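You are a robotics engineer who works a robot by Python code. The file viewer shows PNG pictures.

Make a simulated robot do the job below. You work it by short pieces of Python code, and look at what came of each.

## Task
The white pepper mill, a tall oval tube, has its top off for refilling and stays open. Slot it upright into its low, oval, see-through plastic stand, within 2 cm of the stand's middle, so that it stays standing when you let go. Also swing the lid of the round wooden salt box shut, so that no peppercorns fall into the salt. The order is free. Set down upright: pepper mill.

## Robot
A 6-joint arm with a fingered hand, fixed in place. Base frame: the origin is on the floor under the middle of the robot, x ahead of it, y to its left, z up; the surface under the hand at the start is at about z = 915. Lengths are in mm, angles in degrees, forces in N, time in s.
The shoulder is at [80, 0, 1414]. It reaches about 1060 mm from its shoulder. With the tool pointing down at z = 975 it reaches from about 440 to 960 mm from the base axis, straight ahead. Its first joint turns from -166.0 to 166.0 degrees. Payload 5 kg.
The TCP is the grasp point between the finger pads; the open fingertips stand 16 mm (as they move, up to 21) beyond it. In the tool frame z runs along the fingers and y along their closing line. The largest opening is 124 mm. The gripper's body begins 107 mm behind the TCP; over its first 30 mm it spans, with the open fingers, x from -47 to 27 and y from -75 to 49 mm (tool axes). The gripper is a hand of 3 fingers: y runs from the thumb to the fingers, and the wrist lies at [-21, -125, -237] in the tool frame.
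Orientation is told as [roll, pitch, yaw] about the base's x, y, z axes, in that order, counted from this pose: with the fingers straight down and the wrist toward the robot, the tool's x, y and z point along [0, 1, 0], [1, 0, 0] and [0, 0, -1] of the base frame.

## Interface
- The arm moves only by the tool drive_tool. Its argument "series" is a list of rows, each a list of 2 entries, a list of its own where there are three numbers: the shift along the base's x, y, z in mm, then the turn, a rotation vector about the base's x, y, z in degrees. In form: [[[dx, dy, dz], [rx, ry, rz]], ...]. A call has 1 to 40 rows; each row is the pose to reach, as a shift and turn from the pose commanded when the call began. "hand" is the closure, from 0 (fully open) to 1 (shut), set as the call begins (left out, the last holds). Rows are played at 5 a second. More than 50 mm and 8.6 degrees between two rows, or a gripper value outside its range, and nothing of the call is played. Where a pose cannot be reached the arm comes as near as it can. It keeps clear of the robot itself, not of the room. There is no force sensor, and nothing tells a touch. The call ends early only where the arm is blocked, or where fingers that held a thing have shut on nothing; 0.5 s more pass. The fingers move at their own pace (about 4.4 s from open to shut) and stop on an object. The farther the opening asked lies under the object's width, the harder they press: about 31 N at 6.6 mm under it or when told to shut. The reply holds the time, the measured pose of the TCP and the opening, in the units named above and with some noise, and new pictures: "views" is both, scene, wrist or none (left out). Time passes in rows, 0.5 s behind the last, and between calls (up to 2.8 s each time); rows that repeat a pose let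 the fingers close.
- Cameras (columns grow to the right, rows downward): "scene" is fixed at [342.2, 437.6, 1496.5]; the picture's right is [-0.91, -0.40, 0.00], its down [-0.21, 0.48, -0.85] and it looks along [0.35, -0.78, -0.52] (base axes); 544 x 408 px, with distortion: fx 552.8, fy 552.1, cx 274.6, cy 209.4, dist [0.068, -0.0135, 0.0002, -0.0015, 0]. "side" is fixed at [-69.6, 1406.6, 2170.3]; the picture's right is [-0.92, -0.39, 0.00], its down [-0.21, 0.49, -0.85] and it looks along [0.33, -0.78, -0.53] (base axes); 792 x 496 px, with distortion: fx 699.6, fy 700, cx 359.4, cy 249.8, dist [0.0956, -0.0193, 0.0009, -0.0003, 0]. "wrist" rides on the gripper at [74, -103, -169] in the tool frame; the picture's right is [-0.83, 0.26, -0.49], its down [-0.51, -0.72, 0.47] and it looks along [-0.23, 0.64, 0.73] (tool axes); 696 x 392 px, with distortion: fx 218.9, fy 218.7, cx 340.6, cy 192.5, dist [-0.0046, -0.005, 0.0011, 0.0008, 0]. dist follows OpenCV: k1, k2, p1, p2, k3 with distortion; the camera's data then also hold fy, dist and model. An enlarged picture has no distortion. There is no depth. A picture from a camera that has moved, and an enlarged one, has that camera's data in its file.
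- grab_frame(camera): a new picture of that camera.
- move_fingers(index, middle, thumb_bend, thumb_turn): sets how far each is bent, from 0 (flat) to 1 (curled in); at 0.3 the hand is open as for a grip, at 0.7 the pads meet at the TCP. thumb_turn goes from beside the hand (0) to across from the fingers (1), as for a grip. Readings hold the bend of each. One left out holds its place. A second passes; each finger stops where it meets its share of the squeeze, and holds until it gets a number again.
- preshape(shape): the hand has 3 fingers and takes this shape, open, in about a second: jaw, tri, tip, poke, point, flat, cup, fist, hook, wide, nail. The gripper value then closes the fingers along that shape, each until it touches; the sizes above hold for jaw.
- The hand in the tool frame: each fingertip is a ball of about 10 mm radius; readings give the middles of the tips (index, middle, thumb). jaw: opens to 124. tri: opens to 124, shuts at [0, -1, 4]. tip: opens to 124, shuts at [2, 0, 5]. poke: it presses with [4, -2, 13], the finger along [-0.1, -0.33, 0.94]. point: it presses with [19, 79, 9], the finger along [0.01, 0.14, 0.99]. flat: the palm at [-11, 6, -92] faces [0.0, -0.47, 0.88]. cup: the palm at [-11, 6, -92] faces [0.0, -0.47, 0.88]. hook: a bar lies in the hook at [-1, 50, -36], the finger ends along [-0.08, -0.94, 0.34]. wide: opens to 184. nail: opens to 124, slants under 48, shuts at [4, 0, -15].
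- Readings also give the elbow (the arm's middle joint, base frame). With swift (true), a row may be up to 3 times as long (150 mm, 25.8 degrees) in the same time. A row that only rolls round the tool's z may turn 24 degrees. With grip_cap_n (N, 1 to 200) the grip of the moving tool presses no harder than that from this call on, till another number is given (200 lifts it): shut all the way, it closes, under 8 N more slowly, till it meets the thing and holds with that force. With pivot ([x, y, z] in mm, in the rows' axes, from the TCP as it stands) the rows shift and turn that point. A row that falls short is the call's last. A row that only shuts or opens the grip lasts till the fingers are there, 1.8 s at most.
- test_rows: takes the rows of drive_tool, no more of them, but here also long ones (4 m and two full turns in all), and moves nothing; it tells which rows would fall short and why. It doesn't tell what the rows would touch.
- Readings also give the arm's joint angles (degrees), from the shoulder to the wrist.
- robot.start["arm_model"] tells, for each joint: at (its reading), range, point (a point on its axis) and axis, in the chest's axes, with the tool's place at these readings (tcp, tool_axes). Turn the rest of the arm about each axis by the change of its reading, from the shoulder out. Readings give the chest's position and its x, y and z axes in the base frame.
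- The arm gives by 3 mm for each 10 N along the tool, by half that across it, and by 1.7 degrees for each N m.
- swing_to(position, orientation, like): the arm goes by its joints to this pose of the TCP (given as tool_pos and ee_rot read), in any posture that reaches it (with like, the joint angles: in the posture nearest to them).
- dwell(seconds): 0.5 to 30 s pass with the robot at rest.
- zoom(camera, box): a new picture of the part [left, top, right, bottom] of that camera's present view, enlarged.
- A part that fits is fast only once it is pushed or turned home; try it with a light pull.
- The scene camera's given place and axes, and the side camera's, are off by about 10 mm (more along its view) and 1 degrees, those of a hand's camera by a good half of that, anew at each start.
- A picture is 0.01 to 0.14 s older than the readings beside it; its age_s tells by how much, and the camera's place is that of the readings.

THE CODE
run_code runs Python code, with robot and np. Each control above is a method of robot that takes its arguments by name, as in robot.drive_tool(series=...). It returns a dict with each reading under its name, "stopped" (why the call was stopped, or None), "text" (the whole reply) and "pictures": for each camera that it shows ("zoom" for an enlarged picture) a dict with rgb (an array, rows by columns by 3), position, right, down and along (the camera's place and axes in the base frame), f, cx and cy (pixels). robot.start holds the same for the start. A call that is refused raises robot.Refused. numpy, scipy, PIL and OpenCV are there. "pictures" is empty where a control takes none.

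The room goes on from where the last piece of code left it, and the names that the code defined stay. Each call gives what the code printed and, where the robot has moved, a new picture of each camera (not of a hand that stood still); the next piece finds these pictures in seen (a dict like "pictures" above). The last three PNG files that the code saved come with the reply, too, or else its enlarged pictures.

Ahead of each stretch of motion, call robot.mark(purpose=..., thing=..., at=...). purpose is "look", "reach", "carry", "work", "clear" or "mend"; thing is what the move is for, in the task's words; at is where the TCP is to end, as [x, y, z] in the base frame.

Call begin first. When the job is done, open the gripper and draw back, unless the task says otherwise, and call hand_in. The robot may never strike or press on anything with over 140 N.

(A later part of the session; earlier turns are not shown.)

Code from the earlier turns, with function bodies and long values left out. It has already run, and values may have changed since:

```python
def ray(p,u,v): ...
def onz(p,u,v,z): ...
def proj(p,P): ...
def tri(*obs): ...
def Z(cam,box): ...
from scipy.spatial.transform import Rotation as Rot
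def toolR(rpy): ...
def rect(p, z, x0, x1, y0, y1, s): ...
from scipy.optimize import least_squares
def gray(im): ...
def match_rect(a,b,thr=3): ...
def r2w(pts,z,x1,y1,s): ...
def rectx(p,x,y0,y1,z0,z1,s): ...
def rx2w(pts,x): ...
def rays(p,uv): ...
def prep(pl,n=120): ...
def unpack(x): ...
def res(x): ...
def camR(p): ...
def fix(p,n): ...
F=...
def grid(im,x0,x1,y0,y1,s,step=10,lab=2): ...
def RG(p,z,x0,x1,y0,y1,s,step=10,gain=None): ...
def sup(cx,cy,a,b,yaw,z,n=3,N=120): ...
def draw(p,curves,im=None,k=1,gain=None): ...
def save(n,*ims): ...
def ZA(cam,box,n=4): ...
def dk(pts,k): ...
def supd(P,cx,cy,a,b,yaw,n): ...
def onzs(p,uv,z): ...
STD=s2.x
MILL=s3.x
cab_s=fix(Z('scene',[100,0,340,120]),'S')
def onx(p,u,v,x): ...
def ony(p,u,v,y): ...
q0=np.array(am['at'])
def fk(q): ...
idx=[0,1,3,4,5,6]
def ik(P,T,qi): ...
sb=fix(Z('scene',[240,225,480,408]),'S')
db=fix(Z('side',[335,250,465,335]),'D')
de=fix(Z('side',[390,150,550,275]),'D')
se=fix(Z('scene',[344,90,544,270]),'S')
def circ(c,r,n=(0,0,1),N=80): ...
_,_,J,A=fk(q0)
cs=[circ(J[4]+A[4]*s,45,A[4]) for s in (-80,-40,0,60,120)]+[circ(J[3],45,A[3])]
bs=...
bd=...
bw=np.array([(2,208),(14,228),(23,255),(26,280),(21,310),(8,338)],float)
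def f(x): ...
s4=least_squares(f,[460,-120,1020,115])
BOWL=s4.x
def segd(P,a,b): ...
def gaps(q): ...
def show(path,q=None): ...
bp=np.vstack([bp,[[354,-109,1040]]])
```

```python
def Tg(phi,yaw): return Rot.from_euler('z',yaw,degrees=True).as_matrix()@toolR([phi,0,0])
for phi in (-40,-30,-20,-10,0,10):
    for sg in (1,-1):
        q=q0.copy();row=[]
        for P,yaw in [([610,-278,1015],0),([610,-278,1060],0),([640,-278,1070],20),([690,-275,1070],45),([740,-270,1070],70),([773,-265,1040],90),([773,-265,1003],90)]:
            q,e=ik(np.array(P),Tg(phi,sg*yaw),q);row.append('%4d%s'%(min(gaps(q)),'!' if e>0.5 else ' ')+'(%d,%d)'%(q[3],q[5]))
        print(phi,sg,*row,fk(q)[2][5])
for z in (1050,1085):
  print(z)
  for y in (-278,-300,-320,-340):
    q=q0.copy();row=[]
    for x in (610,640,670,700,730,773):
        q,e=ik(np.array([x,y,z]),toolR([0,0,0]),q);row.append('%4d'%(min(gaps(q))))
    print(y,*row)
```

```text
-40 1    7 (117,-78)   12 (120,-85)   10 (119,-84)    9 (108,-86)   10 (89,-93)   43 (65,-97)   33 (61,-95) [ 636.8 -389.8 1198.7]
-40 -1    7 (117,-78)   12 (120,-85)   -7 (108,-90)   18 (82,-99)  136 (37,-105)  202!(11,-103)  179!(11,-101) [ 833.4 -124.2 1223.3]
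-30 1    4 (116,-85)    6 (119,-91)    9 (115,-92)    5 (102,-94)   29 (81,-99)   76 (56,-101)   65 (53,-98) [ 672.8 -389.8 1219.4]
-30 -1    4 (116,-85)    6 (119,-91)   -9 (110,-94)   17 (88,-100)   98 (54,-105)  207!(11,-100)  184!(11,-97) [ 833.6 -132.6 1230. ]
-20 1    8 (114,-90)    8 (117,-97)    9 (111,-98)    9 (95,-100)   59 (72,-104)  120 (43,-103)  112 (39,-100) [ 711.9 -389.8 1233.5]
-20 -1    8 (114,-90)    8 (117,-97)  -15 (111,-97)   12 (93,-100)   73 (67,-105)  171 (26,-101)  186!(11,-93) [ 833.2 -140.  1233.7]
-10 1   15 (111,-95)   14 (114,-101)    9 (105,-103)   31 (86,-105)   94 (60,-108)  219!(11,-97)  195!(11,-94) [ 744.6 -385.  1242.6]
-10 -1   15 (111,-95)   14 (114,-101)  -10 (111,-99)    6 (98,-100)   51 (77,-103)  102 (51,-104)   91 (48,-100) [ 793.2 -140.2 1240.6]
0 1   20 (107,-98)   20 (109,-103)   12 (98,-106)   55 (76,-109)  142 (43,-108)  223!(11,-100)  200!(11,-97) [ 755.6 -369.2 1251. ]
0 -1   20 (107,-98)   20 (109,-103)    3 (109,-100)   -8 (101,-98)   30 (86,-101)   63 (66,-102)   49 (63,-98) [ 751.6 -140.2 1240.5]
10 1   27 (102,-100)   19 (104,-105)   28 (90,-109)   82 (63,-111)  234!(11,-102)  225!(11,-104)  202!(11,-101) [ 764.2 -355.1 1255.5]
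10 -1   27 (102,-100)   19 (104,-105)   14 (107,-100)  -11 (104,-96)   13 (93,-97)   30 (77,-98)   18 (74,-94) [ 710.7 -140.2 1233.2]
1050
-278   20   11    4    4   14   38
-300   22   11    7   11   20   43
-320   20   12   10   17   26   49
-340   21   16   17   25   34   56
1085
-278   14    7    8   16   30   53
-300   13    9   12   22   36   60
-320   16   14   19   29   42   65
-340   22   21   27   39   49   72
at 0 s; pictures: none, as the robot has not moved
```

```python
items=[((712,362),(1580,332)),((548,185),(1464,186)),((445,150),(1365,153)),((290,128),(1203,131)),((580,265),(1492,262)),((600,335),(1500,328)),((545,503),(1420,458)),((172,237),(1080,232)),((125,325),(1032,305)),((400,275),(1302,268))]
bones=[]
for a,b in items:
    X,e=tri((sb,*dk([a],1.6)[0]),(db,*dk([(b[0]-870,b[1])],1.3)[0]));print(X,e);bones.append(X)
bp=np.vstack([circ(BOWL[:3]+[0,0,2],119.5,N=200),np.array(bones),circ(bones[0]+[0,-4,-5],12,(0,1,0),12)])
from scipy.interpolate import CubicSpline,PchipInterpolator
CMD={'P':np.array([646.4,-416.1,1132.7]),'T':toolR([0,0,0])}
def plan(wps,vmax=30,rmax=6,nmin=3,start=None):
    """wps: list of (P,T); smooth path from the commanded pose, eased at both ends"""
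    P_,T_=(CMD['P'],CMD['T']) if start is None else start
    X=np.array([np.zeros(6)]+[np.r_[np.array(P,float)-P_,np.degrees(Rot.from_matrix(T@T_.T).as_rotvec())] for P,T in wps])
    def cost(D): return np.hypot(np.linalg.norm(D[:,:3],axis=1)/vmax,np.linalg.norm(D[:,3:],axis=1)/rmax)
    s=np.r_[0,np.cumsum(cost(np.diff(X,axis=0)))]
    Y=PchipInterpolator(s,X)(np.linspace(0,s[-1],600));L=np.r_[0,np.cumsum(cost(np.diff(Y,axis=0)))]
    n=max(nmin,int(np.ceil(L[-1]))+2)
    w=np.minimum(1,np.minimum(np.arange(1,n+1),np.arange(n,0,-1))/3.);u=np.cumsum(w)/w.sum()*L[-1]
    Yr=np.stack([np.interp(u,L,Y[:,i]) for i in range(6)],1)
    return [(P_+y[:3],Rot.from_rotvec(np.radians(y[3:])).as_matrix()@T_) for y in Yr]
def torows(poses): return [[list(map(float,P-CMD['P'])),list(map(float,np.degrees(Rot.from_matrix(T@CMD['T'].T).as_rotvec())))] for P,T in poses]
def run(poses,**kw):
    global LAST
    r=robot.drive_tool(series=torows(poses),**kw);LAST=r
    CMD['P'],CMD['T']=np.array(poses[-1][0],float),poses[-1][1]
    print('stopped',r['stopped'],'cmd',CMD['P']);print(r['text']);return r
I0=toolR([0,0,0])
pa=plan([([620,-350,1090],I0),([610.5,-292,1058],I0),([610.4,-277,1016],I0)],vmax=28)
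qg=show(pa)
print()
pc=plan([([612,-281,1045],I0),([650,-325,1078],I0),([715,-325,1085],toolR([0,0,-22])),([762,-280,1070],toolR([0,0,-65])),([776,-265,1033],toolR([0,0,-89.2]))],vmax=25,start=pa[-1])
show(pc,qg);
```

```text
[ 354.3 -109.2 1038.6] [0.2, 0.2]
[ 429.9 -202.5 1023.3] [0.1, 0.1]
[ 473.9 -213.9 1019.6] [0.1, 0.1]
[ 534.3 -197.3 1024.3] [0.1, 0.1]
[ 410.4 -179.7 1007.7] [0.4, 0.4]
[ 396.2 -149.4 1002. ] [0.4, 0.4]
[ 395.5  -57.1 1005.9] [0.3, 0.3]
[ 552.1 -115.3 1024.3] [0.2, 0.2]
[ 547.1  -58.4 1029.6] [0.2, 0.2]
[ 468.2 -130.  1021.9] [0.5, 0.5]
[ 642.7 -409.1 1127.8] q [  44.5   44.2   88.7   25.7 -103.3  -31.8] e0.0 elb [ 306.4 -222.6 1143.8] w [ 517.9 -430.5 1365.3] bowl gap (87, 74)
[ 635.7 -394.8 1118.1] q [  44.    41.7   92.    25.5 -103.8  -31.2] e0.0 elb [ 299.7 -212.2 1130.3] w [ 510.9 -416.2 1355.6] bowl gap (74, 57)
[ 626.6 -372.5 1103.8] q [  43.    38.1   96.5   25.1 -104.3  -30.1] e0.0 elb [ 289.8 -195.9 1111.6] w [ 501.8 -393.9 1341.3] bowl gap (57, 36)
[ 619.9 -349.4 1089.6] q [  41.8   34.6  100.4   24.5 -104.3  -29.1] e0.0 elb [ 280.2 -178.8 1094.9] w [ 495.1 -370.8 1327.1] bowl gap (42, 18)
[ 614.8 -324.5 1078.1] q [  40.2   31.5  104.1   23.6 -104.4  -27.8] e0.0 elb [ 271.4 -161.5 1080.6] w [ 490.  -345.9 1315.6] bowl gap (30, 8)
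[ 611.1 -299.8 1065.5] q [  38.3   28.4  107.2   22.6 -103.9  -26.5] e0.0 elb [ 262.2 -144.  1067.7] w [ 486.3 -321.2 1303. ] bowl gap (22, 9)
[ 610.4 -283.9 1043. ] q [  37.    25.4  108.2   21.7 -101.6  -26.4] e0.0 elb [ 250.6 -128.4 1055.9] w [ 485.6 -305.3 1280.5] bowl gap (19, 20)
[ 610.4 -278.5 1025.2] q [ 36.5  23.5 107.8  21.3 -99.5 -26.9] e0.0 elb [ 242.5 -120.1 1049.3] w [ 485.6 -299.9 1262.7] bowl gap (18, 29)
[ 610.4 -277.  1016. ] q [ 36.3  22.7 107.4  21.1 -98.3 -27.2] e0.0 elb [ 238.6 -116.6 1046.4] w [ 485.6 -298.4 1253.5] bowl gap (18, 34)

[ 610.5 -277.3 1024.2] q [ 36.4  23.4 107.9  21.2 -99.4 -26.8] e0.0 elb [ 242.  -119.2 1048.8] w [ 485.7 -298.7 1261.7] bowl gap (18, 30)
[ 611.5 -279.8 1040.4] q [  36.5   25.   108.3   21.4 -101.3  -26.2] e0.0 elb [ 249.6 -125.6 1054.4] w [ 486.7 -301.2 1277.9] bowl gap (18, 21)
[ 618.9 -293.  1058.7] q [  37.2   28.   106.5   21.9 -102.7  -26.2] e0.0 elb [ 263.2 -139.  1066.2] w [ 494.1 -314.4 1296.2] bowl gap (18, 9)
[ 631.7 -310.9 1069.7] q [  37.9   31.2  102.8   22.2 -102.4  -26.9] e0.0 elb [ 276.6 -153.  1079.6] w [ 506.9 -332.3 1307.2] bowl gap (22, 4)
[ 649.5 -325.  1077.9] q [  37.9   34.4   98.5   22.2 -101.3  -27.3] e0.0 elb [ 290.8 -164.2 1093.9] w [ 524.7 -346.4 1315.4] bowl gap (29, 8)
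[ 669.8 -325.  1081.3] q [ 36.2  36.   96.2  19.6 -99.4 -24.4] e0.0 elb [ 302.5 -163.  1101.3] w [ 544.  -339.9 1318.8] bowl gap (31, 11)
[ 684.4 -325.  1083.1] q [ 34.6  36.7  95.1  16.  -97.6 -19.9] e0.0 elb [ 310.3 -158.8 1104.9] w [ 557.9 -329.6 1320.6] bowl gap (32, 11)
[ 696.8 -325.  1084.2] q [ 33.   37.3  94.2  12.1 -96.1 -15.1] e0.0 elb [ 317.2 -153.9 1107.6] w [ 570.4 -318.3 1321.7] bowl gap (33, 13)
[ 707.8 -325.  1084.8] q [ 31.4  37.8  93.4   8.  -94.8 -10. ] e0.0 elb [ 323.7 -148.7 1110.1] w [ 582.5 -306.7 1322.3] bowl gap (36, 15)
[ 717.5 -324.9 1085. ] q [ 29.8  38.3  92.4   3.8 -93.9  -4.8] e0.0 elb [ 330.  -143.2 1112.6] w [ 594.5 -294.8 1322.5] bowl gap (38, 17)
[ 725.9 -322.3 1084.5] q [ 28.1  38.6  91.6  -0.6 -93.3   0.7] e0.0 elb [ 336.  -136.4 1114.5] w [ 606.4 -280.5 1322. ] bowl gap (35, 19)
[ 733.3 -317.3 1083.4] q [ 26.1  38.9  90.9  -5.  -93.1   6.4] e0.0 elb [ 341.7 -128.4 1115.9] w [ 618.3 -264.2 1320.9] bowl gap (33, 20)
[ 739.7 -310.7 1081.8] q [ 24.2  39.2  90.   -9.4 -93.2  12.2] e0.0 elb [ 347.4 -120.  1117.4] w [ 630.3 -247.  1319.3] bowl gap (32, 22)
[ 745.4 -303.4 1079.9] q [ 22.2  39.6  88.9 -13.7 -93.7  18. ] e0.0 elb [ 353.1 -111.4 1119.3] w [ 642.6 -229.6 1317.4] bowl gap (33, 24)
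[ 750.6 -295.9 1077.5] q [ 20.3  40.1  87.5 -17.9 -94.4  23.9] e0.0 elb [ 359.1 -103.1 1121.9] w [ 655.3 -212.6 1315. ] bowl gap (36, 26)
[ 755.3 -288.8 1074.8] q [ 18.5  40.8  85.7 -21.8 -95.3  29.7] e0.0 elb [ 365.5  -95.4 1125.5] w [ 668.4 -196.7 1312.3] bowl gap (42, 30)
[ 759.7 -282.6 1071.8] q [ 16.9  41.6  83.4 -25.4 -96.4  35.7] e0.0 elb [ 372.3  -88.6 1130.1] w [ 682.2 -182.5 1309.3] bowl gap (49, 35)
[ 763.9 -278.1 1068. ] q [ 15.5  42.7  80.7 -28.6 -97.5  41.7] e0.0 elb [ 379.5  -83.  1136. ] w [ 696.5 -170.8 1305.5] bowl gap (58, 42)
[ 767.6 -274.2 1061.7] q [ 14.3  43.8  77.4 -31.4 -98.5  47.7] e0.0 elb [ 386.3  -78.1 1142.1] w [ 711.  -160.9 1299.1] bowl gap (67, 49)
[ 770.9 -270.7 1053.1] q [ 13.3  45.   73.8 -33.6 -99.4  53.8] e0.0 elb [ 392.8  -73.9 1148.4] w [ 725.2 -152.6 1290.6] bowl gap (75, 57)
[ 773.7 -267.6 1043.4] q [  12.5   46.2   69.8  -35.4 -100.2   60. ] e0.0 elb [ 399.3  -70.6 1155.3] w [ 739.2 -145.8 1280.8] bowl gap (80, 65)
[ 775.3 -265.8 1036.5] q [  12.    47.1   66.9  -36.4 -100.8   64.2] e0.0 elb [ 403.8  -68.8 1160.5] w [ 748.3 -142.1 1274. ] bowl gap (83, 71)
[ 776. -265. 1033.] q [  11.8   47.6   65.4  -36.7 -101.    66.3] e0.0 elb [ 406.1  -68.1 1163.3] w [ 752.9 -140.5 1270.5] bowl gap (85, 75)
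at 0 s; pictures: none, as the robot has not moved
```

```python
X,e=tri((se,*dk([(520,413)],1.5)[0]),(de,*dk([(1149-816,449)],1.2)[0]));_,_,J,A=fk(q0);print(X,e,(X-J[3])@A[3],X-J[3])
def cyld(P,c,a,h,r):
    s=(P-c)@a;rr=np.linalg.norm(P-c-s[:,None]*a,axis=1)
    return np.hypot(np.maximum(np.abs(s)-h,0),np.maximum(rr-r,0)).min()
def gaps(q):
    _,_,J,A=fk(q)
    return round(segd(bp,J[4]-A[4]*85,J[5])-45),round(cyld(bp,J[3],A[3],68,52))
pa=plan([([616,-345,1092],I0),([610.4,-290,1060],I0),([610.4,-277,1016],I0)],vmax=28)
qg=show(pa)
print(robot.test_rows(series=torows(pa))['text'])
```

```text
[ 348.5 -195.9 1151.9] [1.1, 1.1] -49.75176022032937 [38.6 31.8  0.8]
[ 642.5 -409.8 1129.1] q [  44.6   44.3   88.7   25.7 -103.4  -31.8] e0.0 elb [ 306.7 -223.3 1144.6] w [ 517.7 -431.2 1366.6] bowl gap (88, 71)
[ 635.1 -396.9 1121.8] q [  44.2   42.1   91.8   25.6 -104.1  -31.2] e0.0 elb [ 300.5 -214.4 1132.5] w [ 510.3 -418.3 1359.3] bowl gap (77, 58)
[ 625.5 -377.  1110.4] q [  43.4   38.9   96.1   25.4 -104.8  -30.2] e0.0 elb [ 291.5 -200.2 1115.6] w [ 500.7 -398.4 1347.9] bowl gap (61, 41)
[ 618.4 -356.3 1098.5] q [  42.4   35.8   99.9   24.9 -105.1  -29.2] e0.0 elb [ 282.9 -185.3 1100.4] w [ 493.6 -377.7 1336. ] bowl gap (48, 28)
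[ 614.5 -334.8 1086.8] q [  41.    32.9  103.1   24.1 -105.   -28.2] e0.0 elb [ 275.3 -169.8 1087.1] w [ 489.7 -356.2 1324.3] bowl gap (36, 19)
[ 611.9 -312.3 1076.6] q [  39.3   30.3  106.    23.2 -104.8  -26.9] e0.0 elb [ 268.3 -154.3 1075.5] w [ 487.1 -333.7 1314.1] bowl gap (26, 11)
[ 610.4 -292.  1062.7] q [  37.7   27.6  108.1   22.3 -103.8  -26.1] e0.0 elb [ 259.9 -138.9 1064.4] w [ 485.6 -313.4 1300.2] bowl gap (20, 6)
[ 610.4 -281.3 1040.4] q [  36.7   25.   108.3   21.5 -101.3  -26.4] e0.0 elb [ 249.2 -126.2 1054.4] w [ 485.6 -302.7 1277.9] bowl gap (19, 17)
[ 610.4 -277.7 1024.3] q [ 36.4  23.4 107.9  21.2 -99.4 -26.9] e0.0 elb [ 242.  -119.4 1048.8] w [ 485.6 -299.1 1261.8] bowl gap (18, 26)
[ 610.4 -277.  1016. ] q [ 36.3  22.7 107.4  21.1 -98.3 -27.2] e0.0 elb [ 238.6 -116.6 1046.4] w [ 485.6 -298.4 1253.5] bowl gap (18, 31)
every row is in reach
fingertips at the last pose, as now bent (base frame): [[682.0, -268.0, 1012.0], [683.0, -293.0, 1011.0], [539.0, -277.0, 1014.0]]
at 0 s; pictures: scene, wrist, side
```

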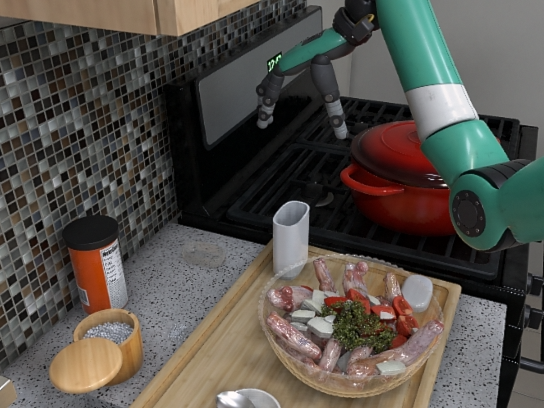

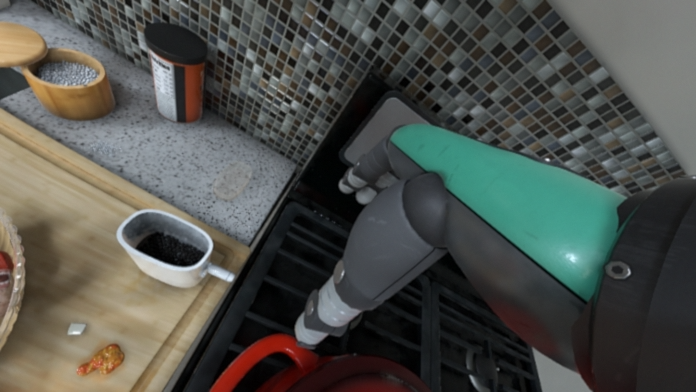

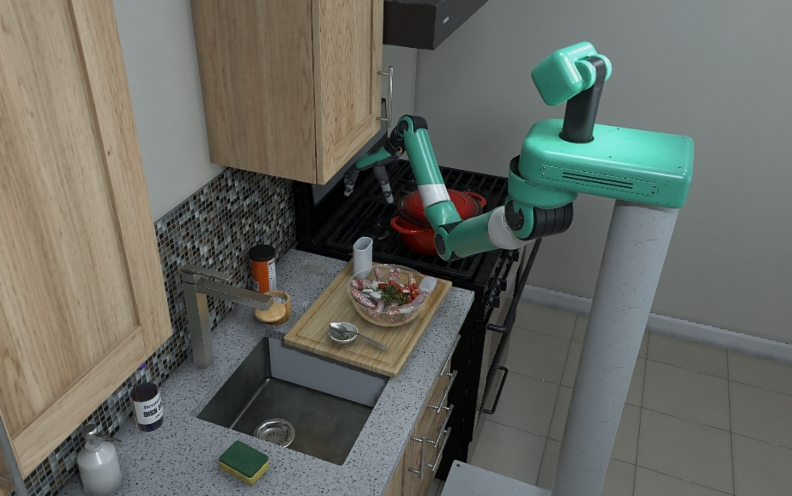

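```python
def gaps(q):
    _,_,J,A=fk(q)
    return round(segd(bp,J[4]-A[4]*85,J[5])-45),round(cyld(bp,J[3],A[3],51,50))
pa=plan([([614,-345,1088],I0),([609.5,-292,1052],I0),([610.4,-277,1016],I0)],vmax=28)
qg=show(pa)
robot.mark(purpose='reach',thing='pepper mill',at=[610.4,-277,1016])
r=run(pa,hand=0.3)
se2=fix(Z('scene',[330,200,544,408]),'S');sm2=fix(Z('scene',[230,150,370,290]),'S');dm2=fix(Z('side',[325,200,425,290]),'D')
```

```text
[ 641.8 -409.2 1128.6] q [  44.6   44.2   88.9   25.7 -103.4  -31.8] e0.0 elb [ 306.2 -222.9 1143.8] w [ 517.  -430.6 1366.1] bowl gap (87, 75)
[ 633.1 -395.2 1120. ] q [  44.2   41.7   92.4   25.7 -104.2  -31.1] e0.0 elb [ 299.  -213.  1130.2] w [ 508.3 -416.6 1357.5] bowl gap (75, 62)
[ 622.2 -373.6 1106.4] q [  43.4   38.    97.1   25.3 -104.9  -30.1] e0.0 elb [ 288.3 -197.1 1111.4] w [ 497.4 -395.  1343.9] bowl gap (58, 47)
[ 615.  -351.  1091.9] q [  42.2   34.6  101.    24.8 -104.9  -29.2] e0.0 elb [ 278.4 -180.1 1094.6] w [ 490.2 -372.4 1329.4] bowl gap (43, 35)
[ 611.9 -327.3 1077.8] q [  40.6   31.4  104.1   23.9 -104.5  -28.1] e0.0 elb [ 269.9 -162.7 1080.4] w [ 487.1 -348.7 1315.2] bowl gap (31, 28)
[ 609.9 -303.6 1063.4] q [  38.7   28.4  106.8   22.8 -103.7  -27. ] e0.0 elb [ 261.  -145.2 1067.6] w [ 485.1 -325.  1300.9] bowl gap (23, 26)
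[ 609.6 -286.1 1042.2] q [  37.2   25.4  108.    21.8 -101.5  -26.7] e0.0 elb [ 250.1 -129.2 1055.9] w [ 484.8 -307.5 1279.7] bowl gap (20, 25)
[ 610.  -279.3 1025. ] q [ 36.6  23.5 107.8  21.3 -99.5 -27. ] e0.0 elb [ 242.3 -120.4 1049.3] w [ 485.2 -300.7 1262.5] bowl gap (18, 31)
[ 610.4 -277.  1016. ] q [ 36.3  22.7 107.4  21.1 -98.3 -27.2] e0.0 elb [ 238.6 -116.6 1046.4] w [ 485.6 -298.4 1253.5] bowl gap (18, 35)
stopped None cmd [ 610.4 -277.  1016. ]
clock: 2.2
tool_pos: [610.3, -278.2, 1014.8]
ee_rot: [0.0, 0.0, 0.1]
finger_gap: 85.1
shape: jaw
bend: [0.42, 0.42, 0.43, 0.99]
fingertips: [[7.9, 53.2, 5.7], [-16.3, 53.1, 5.1], [0.3, -53.7, 2.6]]
joint angles: [36.5, 22.7, 0.0, 107.3, 21.2, -98.2, -27.4]
elbow: [238.4, -118.8, 1043.7]
joints allow a turn about the tool's z of: [100.0, -50.0]
chest position: [-1.0, -0.8, 1413.7]
chest axes: [[1.0, 0.0, 0.0], [0.0, 1.0, 0.0], [0.0, 0.0, 1.0]]
at 2 s; pictures: scene, wrist, side, 050_zoom.png, 051_zoom.png, 052_zoom.png
```

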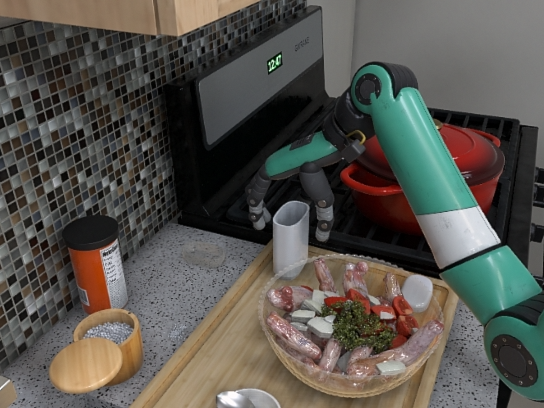

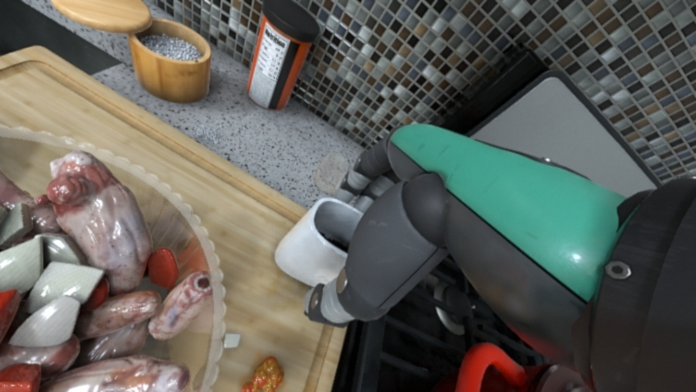

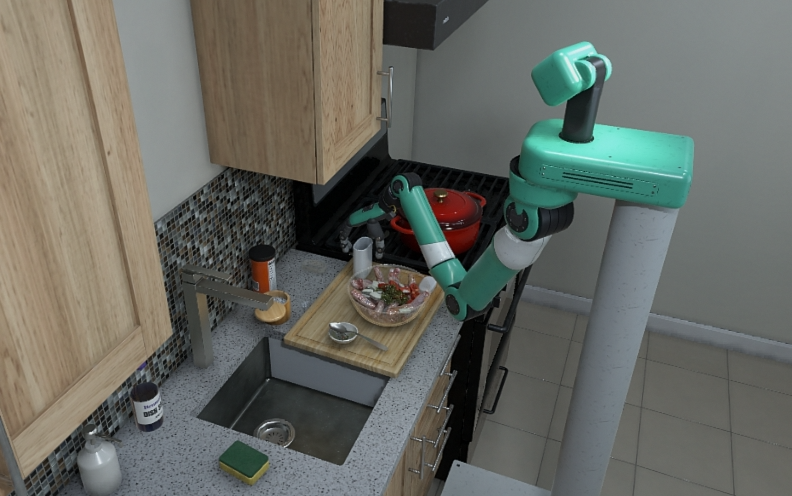

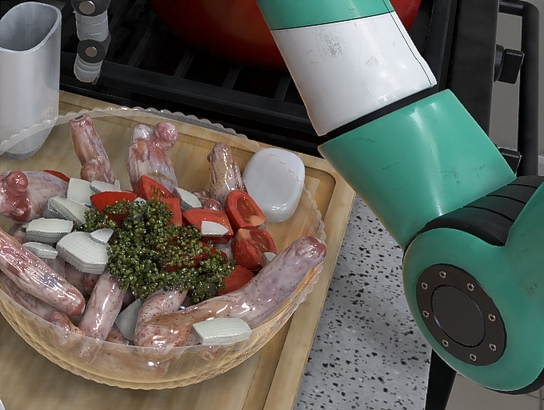

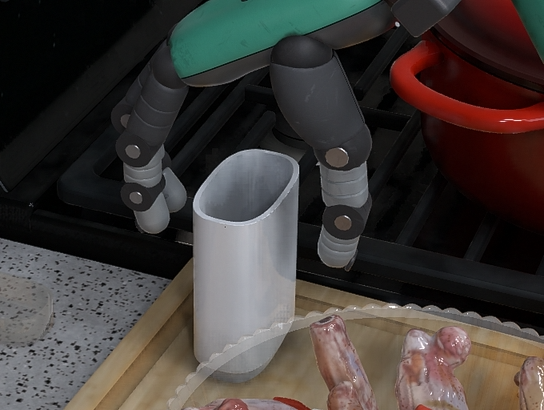

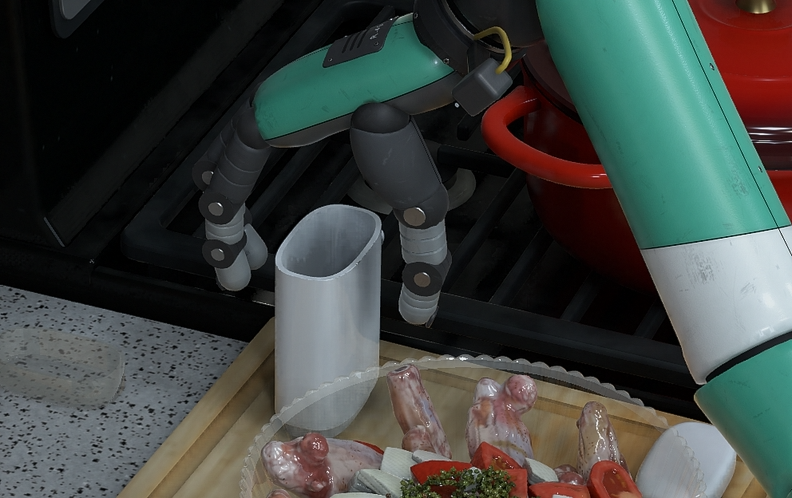

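```python
wm3=ZA('wrist',[250,140,430,330],3);ws3=ZA('wrist',[40,0,230,110],3)
def tipsw(r): return np.array(r['fingertips'])@toolR(r['ee_rot']).T+np.array(r['tool_pos'])
cs=[sup(*MILL[:5],MILL[6],MILL[5]),sup(*MILL[:5],941,MILL[5]),sup(*STD[:5],STD[6],STD[5]),tipsw(r)]
save('a.png',draw(wm3,cs,k=1.5),draw(sm2,cs,k=1.5))
robot.mark(purpose='reach',thing='pepper mill',at=[610.4,-277,1016])
r=run([(CMD['P'],CMD['T'])],hand=1.0,grip_cap_n=20)
sm3=fix(Z('scene',[230,150,370,290]),'S');wm4=ZA('wrist',[250,140,430,330],3)
cs[-1]=tipsw(r)
save('b.png',draw(wm4,cs,k=1.5),draw(sm3,cs,k=1.5))
```

```text
stopped None cmd [ 610.4 -277.  1016. ]
clock: 4.7
tool_pos: [610.5, -279.5, 1014.8]
ee_rot: [0.0, 0.0, 0.1]
finger_gap: 39.6
shape: jaw
bend: [0.58, 0.58, 0.57, 1.0]
fingertips: [[9.2, 27.5, 4.7], [-15.7, 28.4, 5.2], [-0.4, -32.2, 3.5]]
joint angles: [36.5, 22.7, 0.0, 107.3, 21.2, -98.2, -27.4]
elbow: [238.4, -118.8, 1043.7]
joints allow a turn about the tool's z of: [100.0, -50.0]
chest position: [-1.0, -0.7, 1413.7]
chest axes: [[1.0, 0.0, 0.0], [0.0, 1.0, 0.0], [0.0, 0.0, 1.0]]
at 5 s; pictures: scene, wrist, side, a.png, b.png
```

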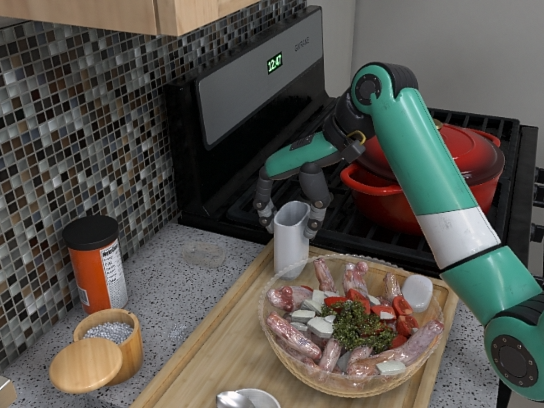

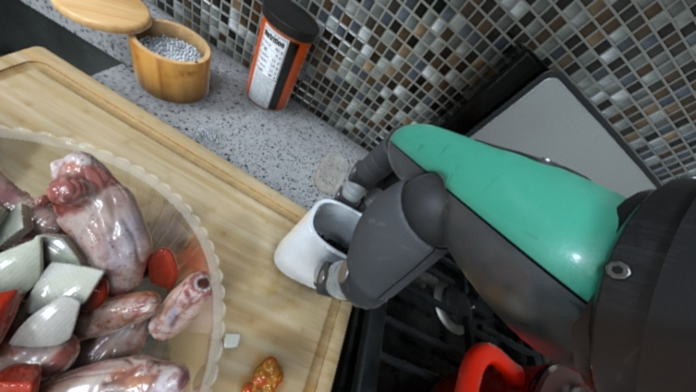

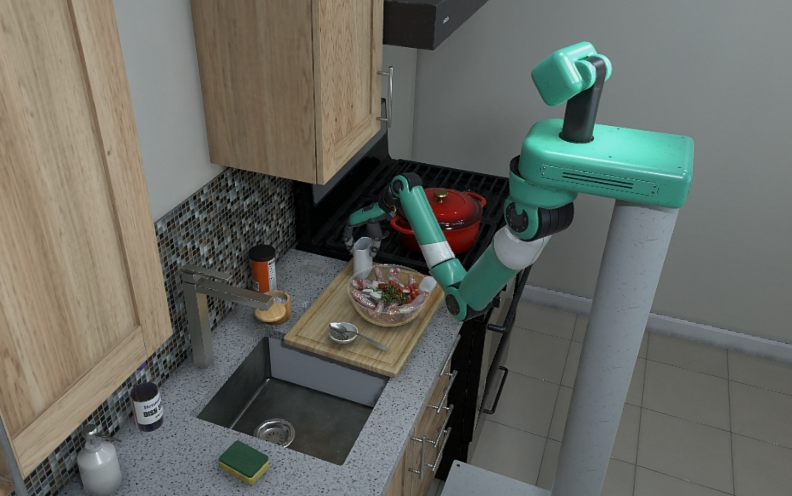

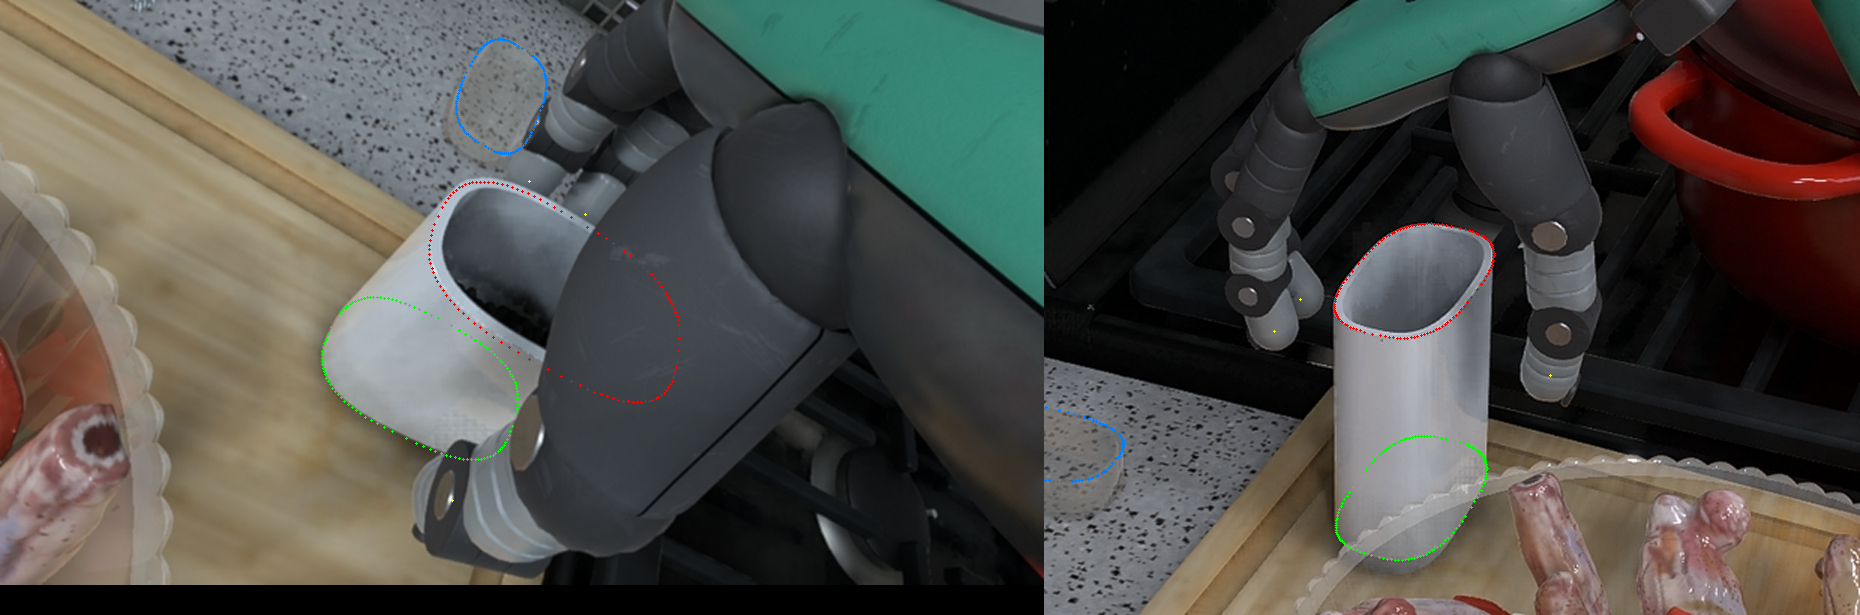

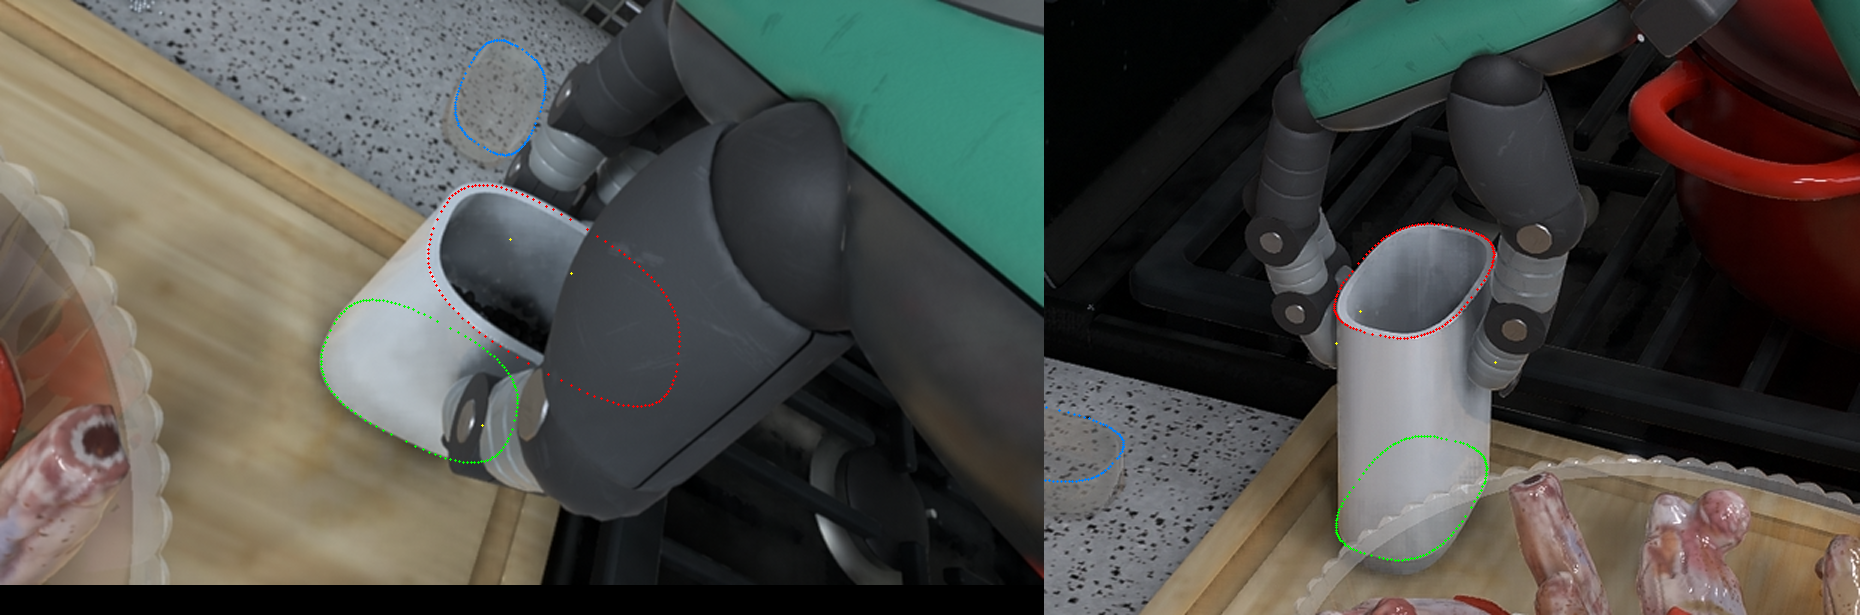

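```python
print('clock',tri((F['S'],274,63),(F['D'],350,158)) , 'panel corner',tri((cab_s,222,184),(fix(seen['wrist'],'W'),552,76),(F['W'],393,98)),tri((cab_s,243,333),(F['W'],344,155)))
def handpts(P,T):
    c=np.array([[x,y,z] for x in(-37,31) for y,z in((45,10),(70,-40),(65,-90),(-65,-40))]);return c@T.T+P
pc=plan([([611,-280,1045],I0),([648,-318,1080],I0),([712,-312,1088],toolR([0,0,-20])),([760,-277,1074],toolR([0,0,-62])),([774.6,-265.5,1032],toolR([0,0,-89.2]))],vmax=25,rmax=6.5)
show(pc,qg)
print([round(float(np.hypot(np.maximum(795-h[:,0],0),np.maximum(h[:,1]+352,0)).min())) for h in (handpts(*p) for p in pc)])
print(robot.test_rows(series=torows(pc))['text'])
```

```text
clock (array([ 741.1, -499.7, 1208.5]), [5.7, 5.7]) panel corner (array([ 841.8, -406.5, 1189.8]), [1.8, 1.9, 2.0]) (array([ 832. , -404.7, 1068. ]), [1.8, 1.8])
[ 610.4 -277.2 1024.1] q [ 36.4  23.4 107.9  21.2 -99.4 -26.8] e0.0 elb [ 241.9 -119.2 1048.7] w [ 485.6 -298.6 1261.6] bowl gap (18, 32)
[ 610.8 -279.1 1040.3] q [  36.5   24.8  108.5   21.4 -101.3  -26.2] e0.0 elb [ 249.1 -125.1 1054. ] w [ 486.  -300.5 1277.8] bowl gap (18, 25)
[ 617.5 -290.6 1059.6] q [  37.1   27.8  107.1   21.9 -102.9  -26. ] e0.0 elb [ 262.5 -137.9 1065.4] w [ 492.7 -311.9 1297.1] bowl gap (18, 19)
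[ 630.9 -306.9 1071.7] q [  37.6   31.1  103.5   22.1 -102.8  -26.5] e0.0 elb [ 276.6 -151.4 1078.9] w [ 506.1 -328.3 1309.2] bowl gap (21, 20)
[ 649.8 -318.  1080.4] q [  37.3   34.2   99.4   21.9 -101.8  -26.6] e0.0 elb [ 291.4 -161.2 1092.8] w [ 525.  -339.3 1317.9] bowl gap (27, 20)
[ 669.8 -317.2 1084.1] q [ 35.5  35.6  97.4  19.  -99.9 -23.3] e0.0 elb [ 303.  -159.2 1099.7] w [ 544.  -331.2 1321.6] bowl gap (29, 14)
[ 685.2 -315.8 1086.2] q [ 33.7  36.4  96.3  15.2 -98.2 -18.6] e0.0 elb [ 311.3 -154.2 1103.3] w [ 558.6 -319.2 1323.7] bowl gap (30, 11)
[ 698.5 -314.3 1087.4] q [ 31.9  36.9  95.5  11.  -96.7 -13.6] e0.0 elb [ 318.7 -148.4 1106. ] w [ 572.1 -306.  1324.9] bowl gap (33, 12)
[ 710.2 -312.4 1088. ] q [ 30.   37.4  94.6   6.6 -95.5  -8.2] e0.0 elb [ 325.7 -141.9 1108.5] w [ 585.2 -291.9 1325.5] bowl gap (34, 14)
[ 720.2 -309.4 1087.7] q [ 28.1  37.8  93.8   2.  -94.7  -2.5] e0.0 elb [ 332.1 -134.6 1110.4] w [ 597.9 -276.6 1325.2] bowl gap (31, 15)
[ 728.8 -304.9 1086.8] q [ 26.1  38.1  93.   -2.7 -94.2   3.4] e0.0 elb [ 338.2 -126.5 1112. ] w [ 610.4 -259.9 1324.3] bowl gap (28, 17)
[ 736.3 -299.5 1085.3] q [ 24.1  38.5  92.   -7.4 -94.1   9.4] e0.0 elb [ 344.3 -118.  1113.9] w [ 623.1 -242.6 1322.8] bowl gap (28, 19)
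[ 742.9 -293.7 1083.4] q [ 22.1  39.   90.7 -12.  -94.4  15.5] e0.0 elb [ 350.4 -109.6 1116.2] w [ 636.2 -225.5 1320.9] bowl gap (29, 21)
[ 748.8 -287.9 1081. ] q [ 20.2  39.6  89.1 -16.5 -94.9  21.6] e0.0 elb [ 356.9 -101.6 1119.3] w [ 649.7 -209.  1318.5] bowl gap (33, 24)
[ 754.  -282.5 1078.2] q [ 18.4  40.3  87.1 -20.7 -95.7  27.8] e0.0 elb [ 363.7  -94.1 1123.3] w [ 663.7 -193.8 1315.7] bowl gap (40, 28)
[ 758.7 -278.  1075. ] q [ 16.8  41.3  84.7 -24.6 -96.6  34.1] e0.0 elb [ 370.9  -87.6 1128.4] w [ 678.3 -180.3 1312.5] bowl gap (48, 33)
[ 763.  -274.7 1070.6] q [ 15.4  42.4  81.7 -28.1 -97.7  40.4] e0.0 elb [ 378.2  -82.1 1134.4] w [ 693.3 -169.  1308.1] bowl gap (57, 40)
[ 766.8 -271.8 1063.3] q [ 14.2  43.6  78.3 -31.1 -98.6  46.8] e0.0 elb [ 385.   -77.4 1140.5] w [ 708.3 -159.4 1300.8] bowl gap (65, 47)
[ 770.  -269.3 1053.9] q [ 13.3  44.7  74.4 -33.5 -99.5  53.2] e0.0 elb [ 391.5  -73.4 1146.8] w [ 723.1 -151.6 1291.4] bowl gap (73, 55)
[ 772.6 -267.2 1043.3] q [  12.5   45.9   70.3  -35.4 -100.3   59.6] e0.0 elb [ 398.1  -70.4 1153.8] w [ 737.5 -145.5 1280.7] bowl gap (79, 63)
[ 774.  -266.  1035.8] q [  12.    46.9   67.3  -36.3 -100.8   64. ] e0.0 elb [ 402.6  -68.8 1159. ] w [ 746.9 -142.3 1273.3] bowl gap (82, 70)
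[ 774.6 -265.5 1032. ] q [  11.9   47.3   65.7  -36.7 -101.    66.2] e0.0 elb [ 405.   -68.2 1161.8] w [ 751.5 -141.  1269.5] bowl gap (84, 73)
[121, 120, 110, 94, 75, 57, 46, 37, 31, 27, 25, 24, 25, 27, 30, 29, 26, 23, 21, 19, 18, 17]
every row is in reach
fingertips at the last pose, as now bent (base frame): [[784.0, -294.0, 1027.0], [759.0, -295.0, 1027.0], [774.0, -234.0, 1028.0]]
at 5 s; pictures: scene, wrist, side
```

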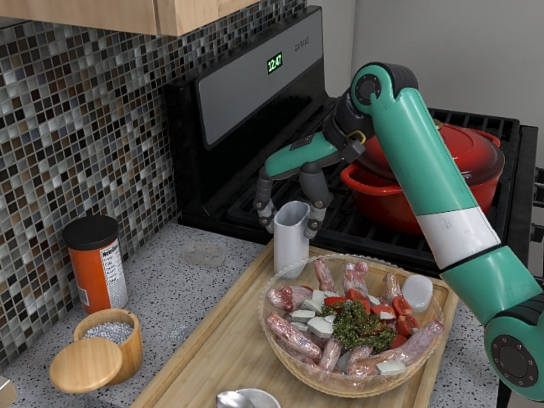

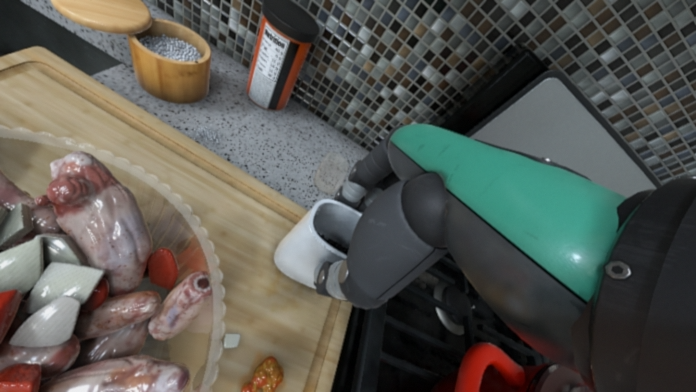

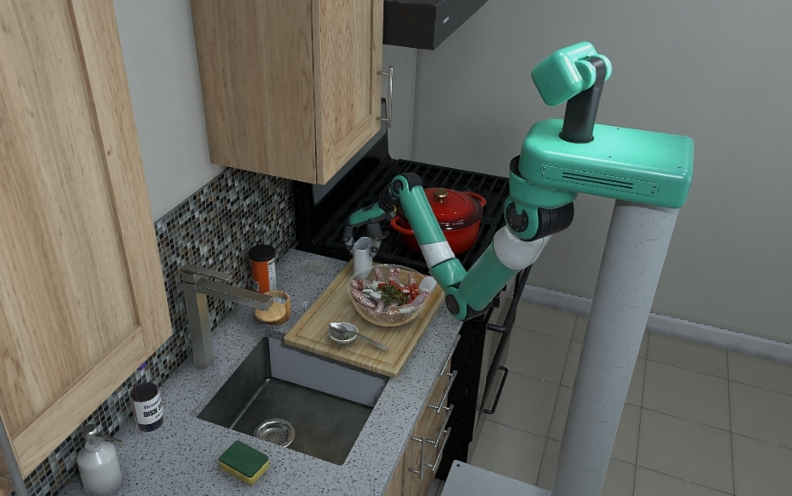

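```python
pc=plan([([611,-281,1045],I0),([648,-328,1083],I0),([720,-328,1091],toolR([0,0,-16])),([764,-283,1076],toolR([0,0,-60])),([774.6,-265.5,1031],toolR([0,0,-89.2]))],vmax=25,rmax=6.5)
q=qg.copy();g=[]
for P,T in pc:
    q,e=ik(P,T,q);g.append(min(gaps(q)))
print(g)
assert min(g)>=17
robot.mark(purpose='carry',thing='pepper mill',at=[774.6,-265.5,1006])
r=run(pc)
sh1=ZA('scene',[150,165,270,285],2);wh1=ZA('wrist',[240,180,380,310],3);dh1=ZA('side',[280,215,360,280],2)
stc=[sup(*STD[:5],STD[6],STD[5])]
save('a.png',draw(sh1,stc,k=1.7),draw(dh1,stc,k=1.3));save('b.png',draw(wh1,stc,k=2))
```

```text
[18, 18, 18, 22, 25, 22, 20, 21, 24, 26, 27, 27, 28, 29, 31, 34, 39, 44, 50, 57, 64, 70, 73]
stopped None cmd [ 774.6 -265.5 1031. ]
clock: 9.6
tool_pos: [776.2, -266.2, 1030.2]
ee_rot: [-0.1, -0.3, -89.0]
finger_gap: 38.7
shape: jaw
bend: [0.58, 0.58, 0.57, 1.0]
fingertips: [[9.2, 27.5, 4.7], [-15.7, 28.4, 5.2], [-0.4, -32.2, 3.5]]
joint angles: [11.8, 47.2, 0.0, 65.5, -36.9, -100.6, 66.2]
elbow: [404.3, -68.0, 1163.5]
joints allow a turn about the tool's z of: [30.0, -150.0]
chest position: [-0.8, -0.7, 1413.7]
chest axes: [[1.0, 0.0, -0.0001], [0.0, 1.0, 0.0], [0.0001, 0.0, 1.0]]
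at 10 s; pictures: scene, wrist, side, a.png, b.png
```

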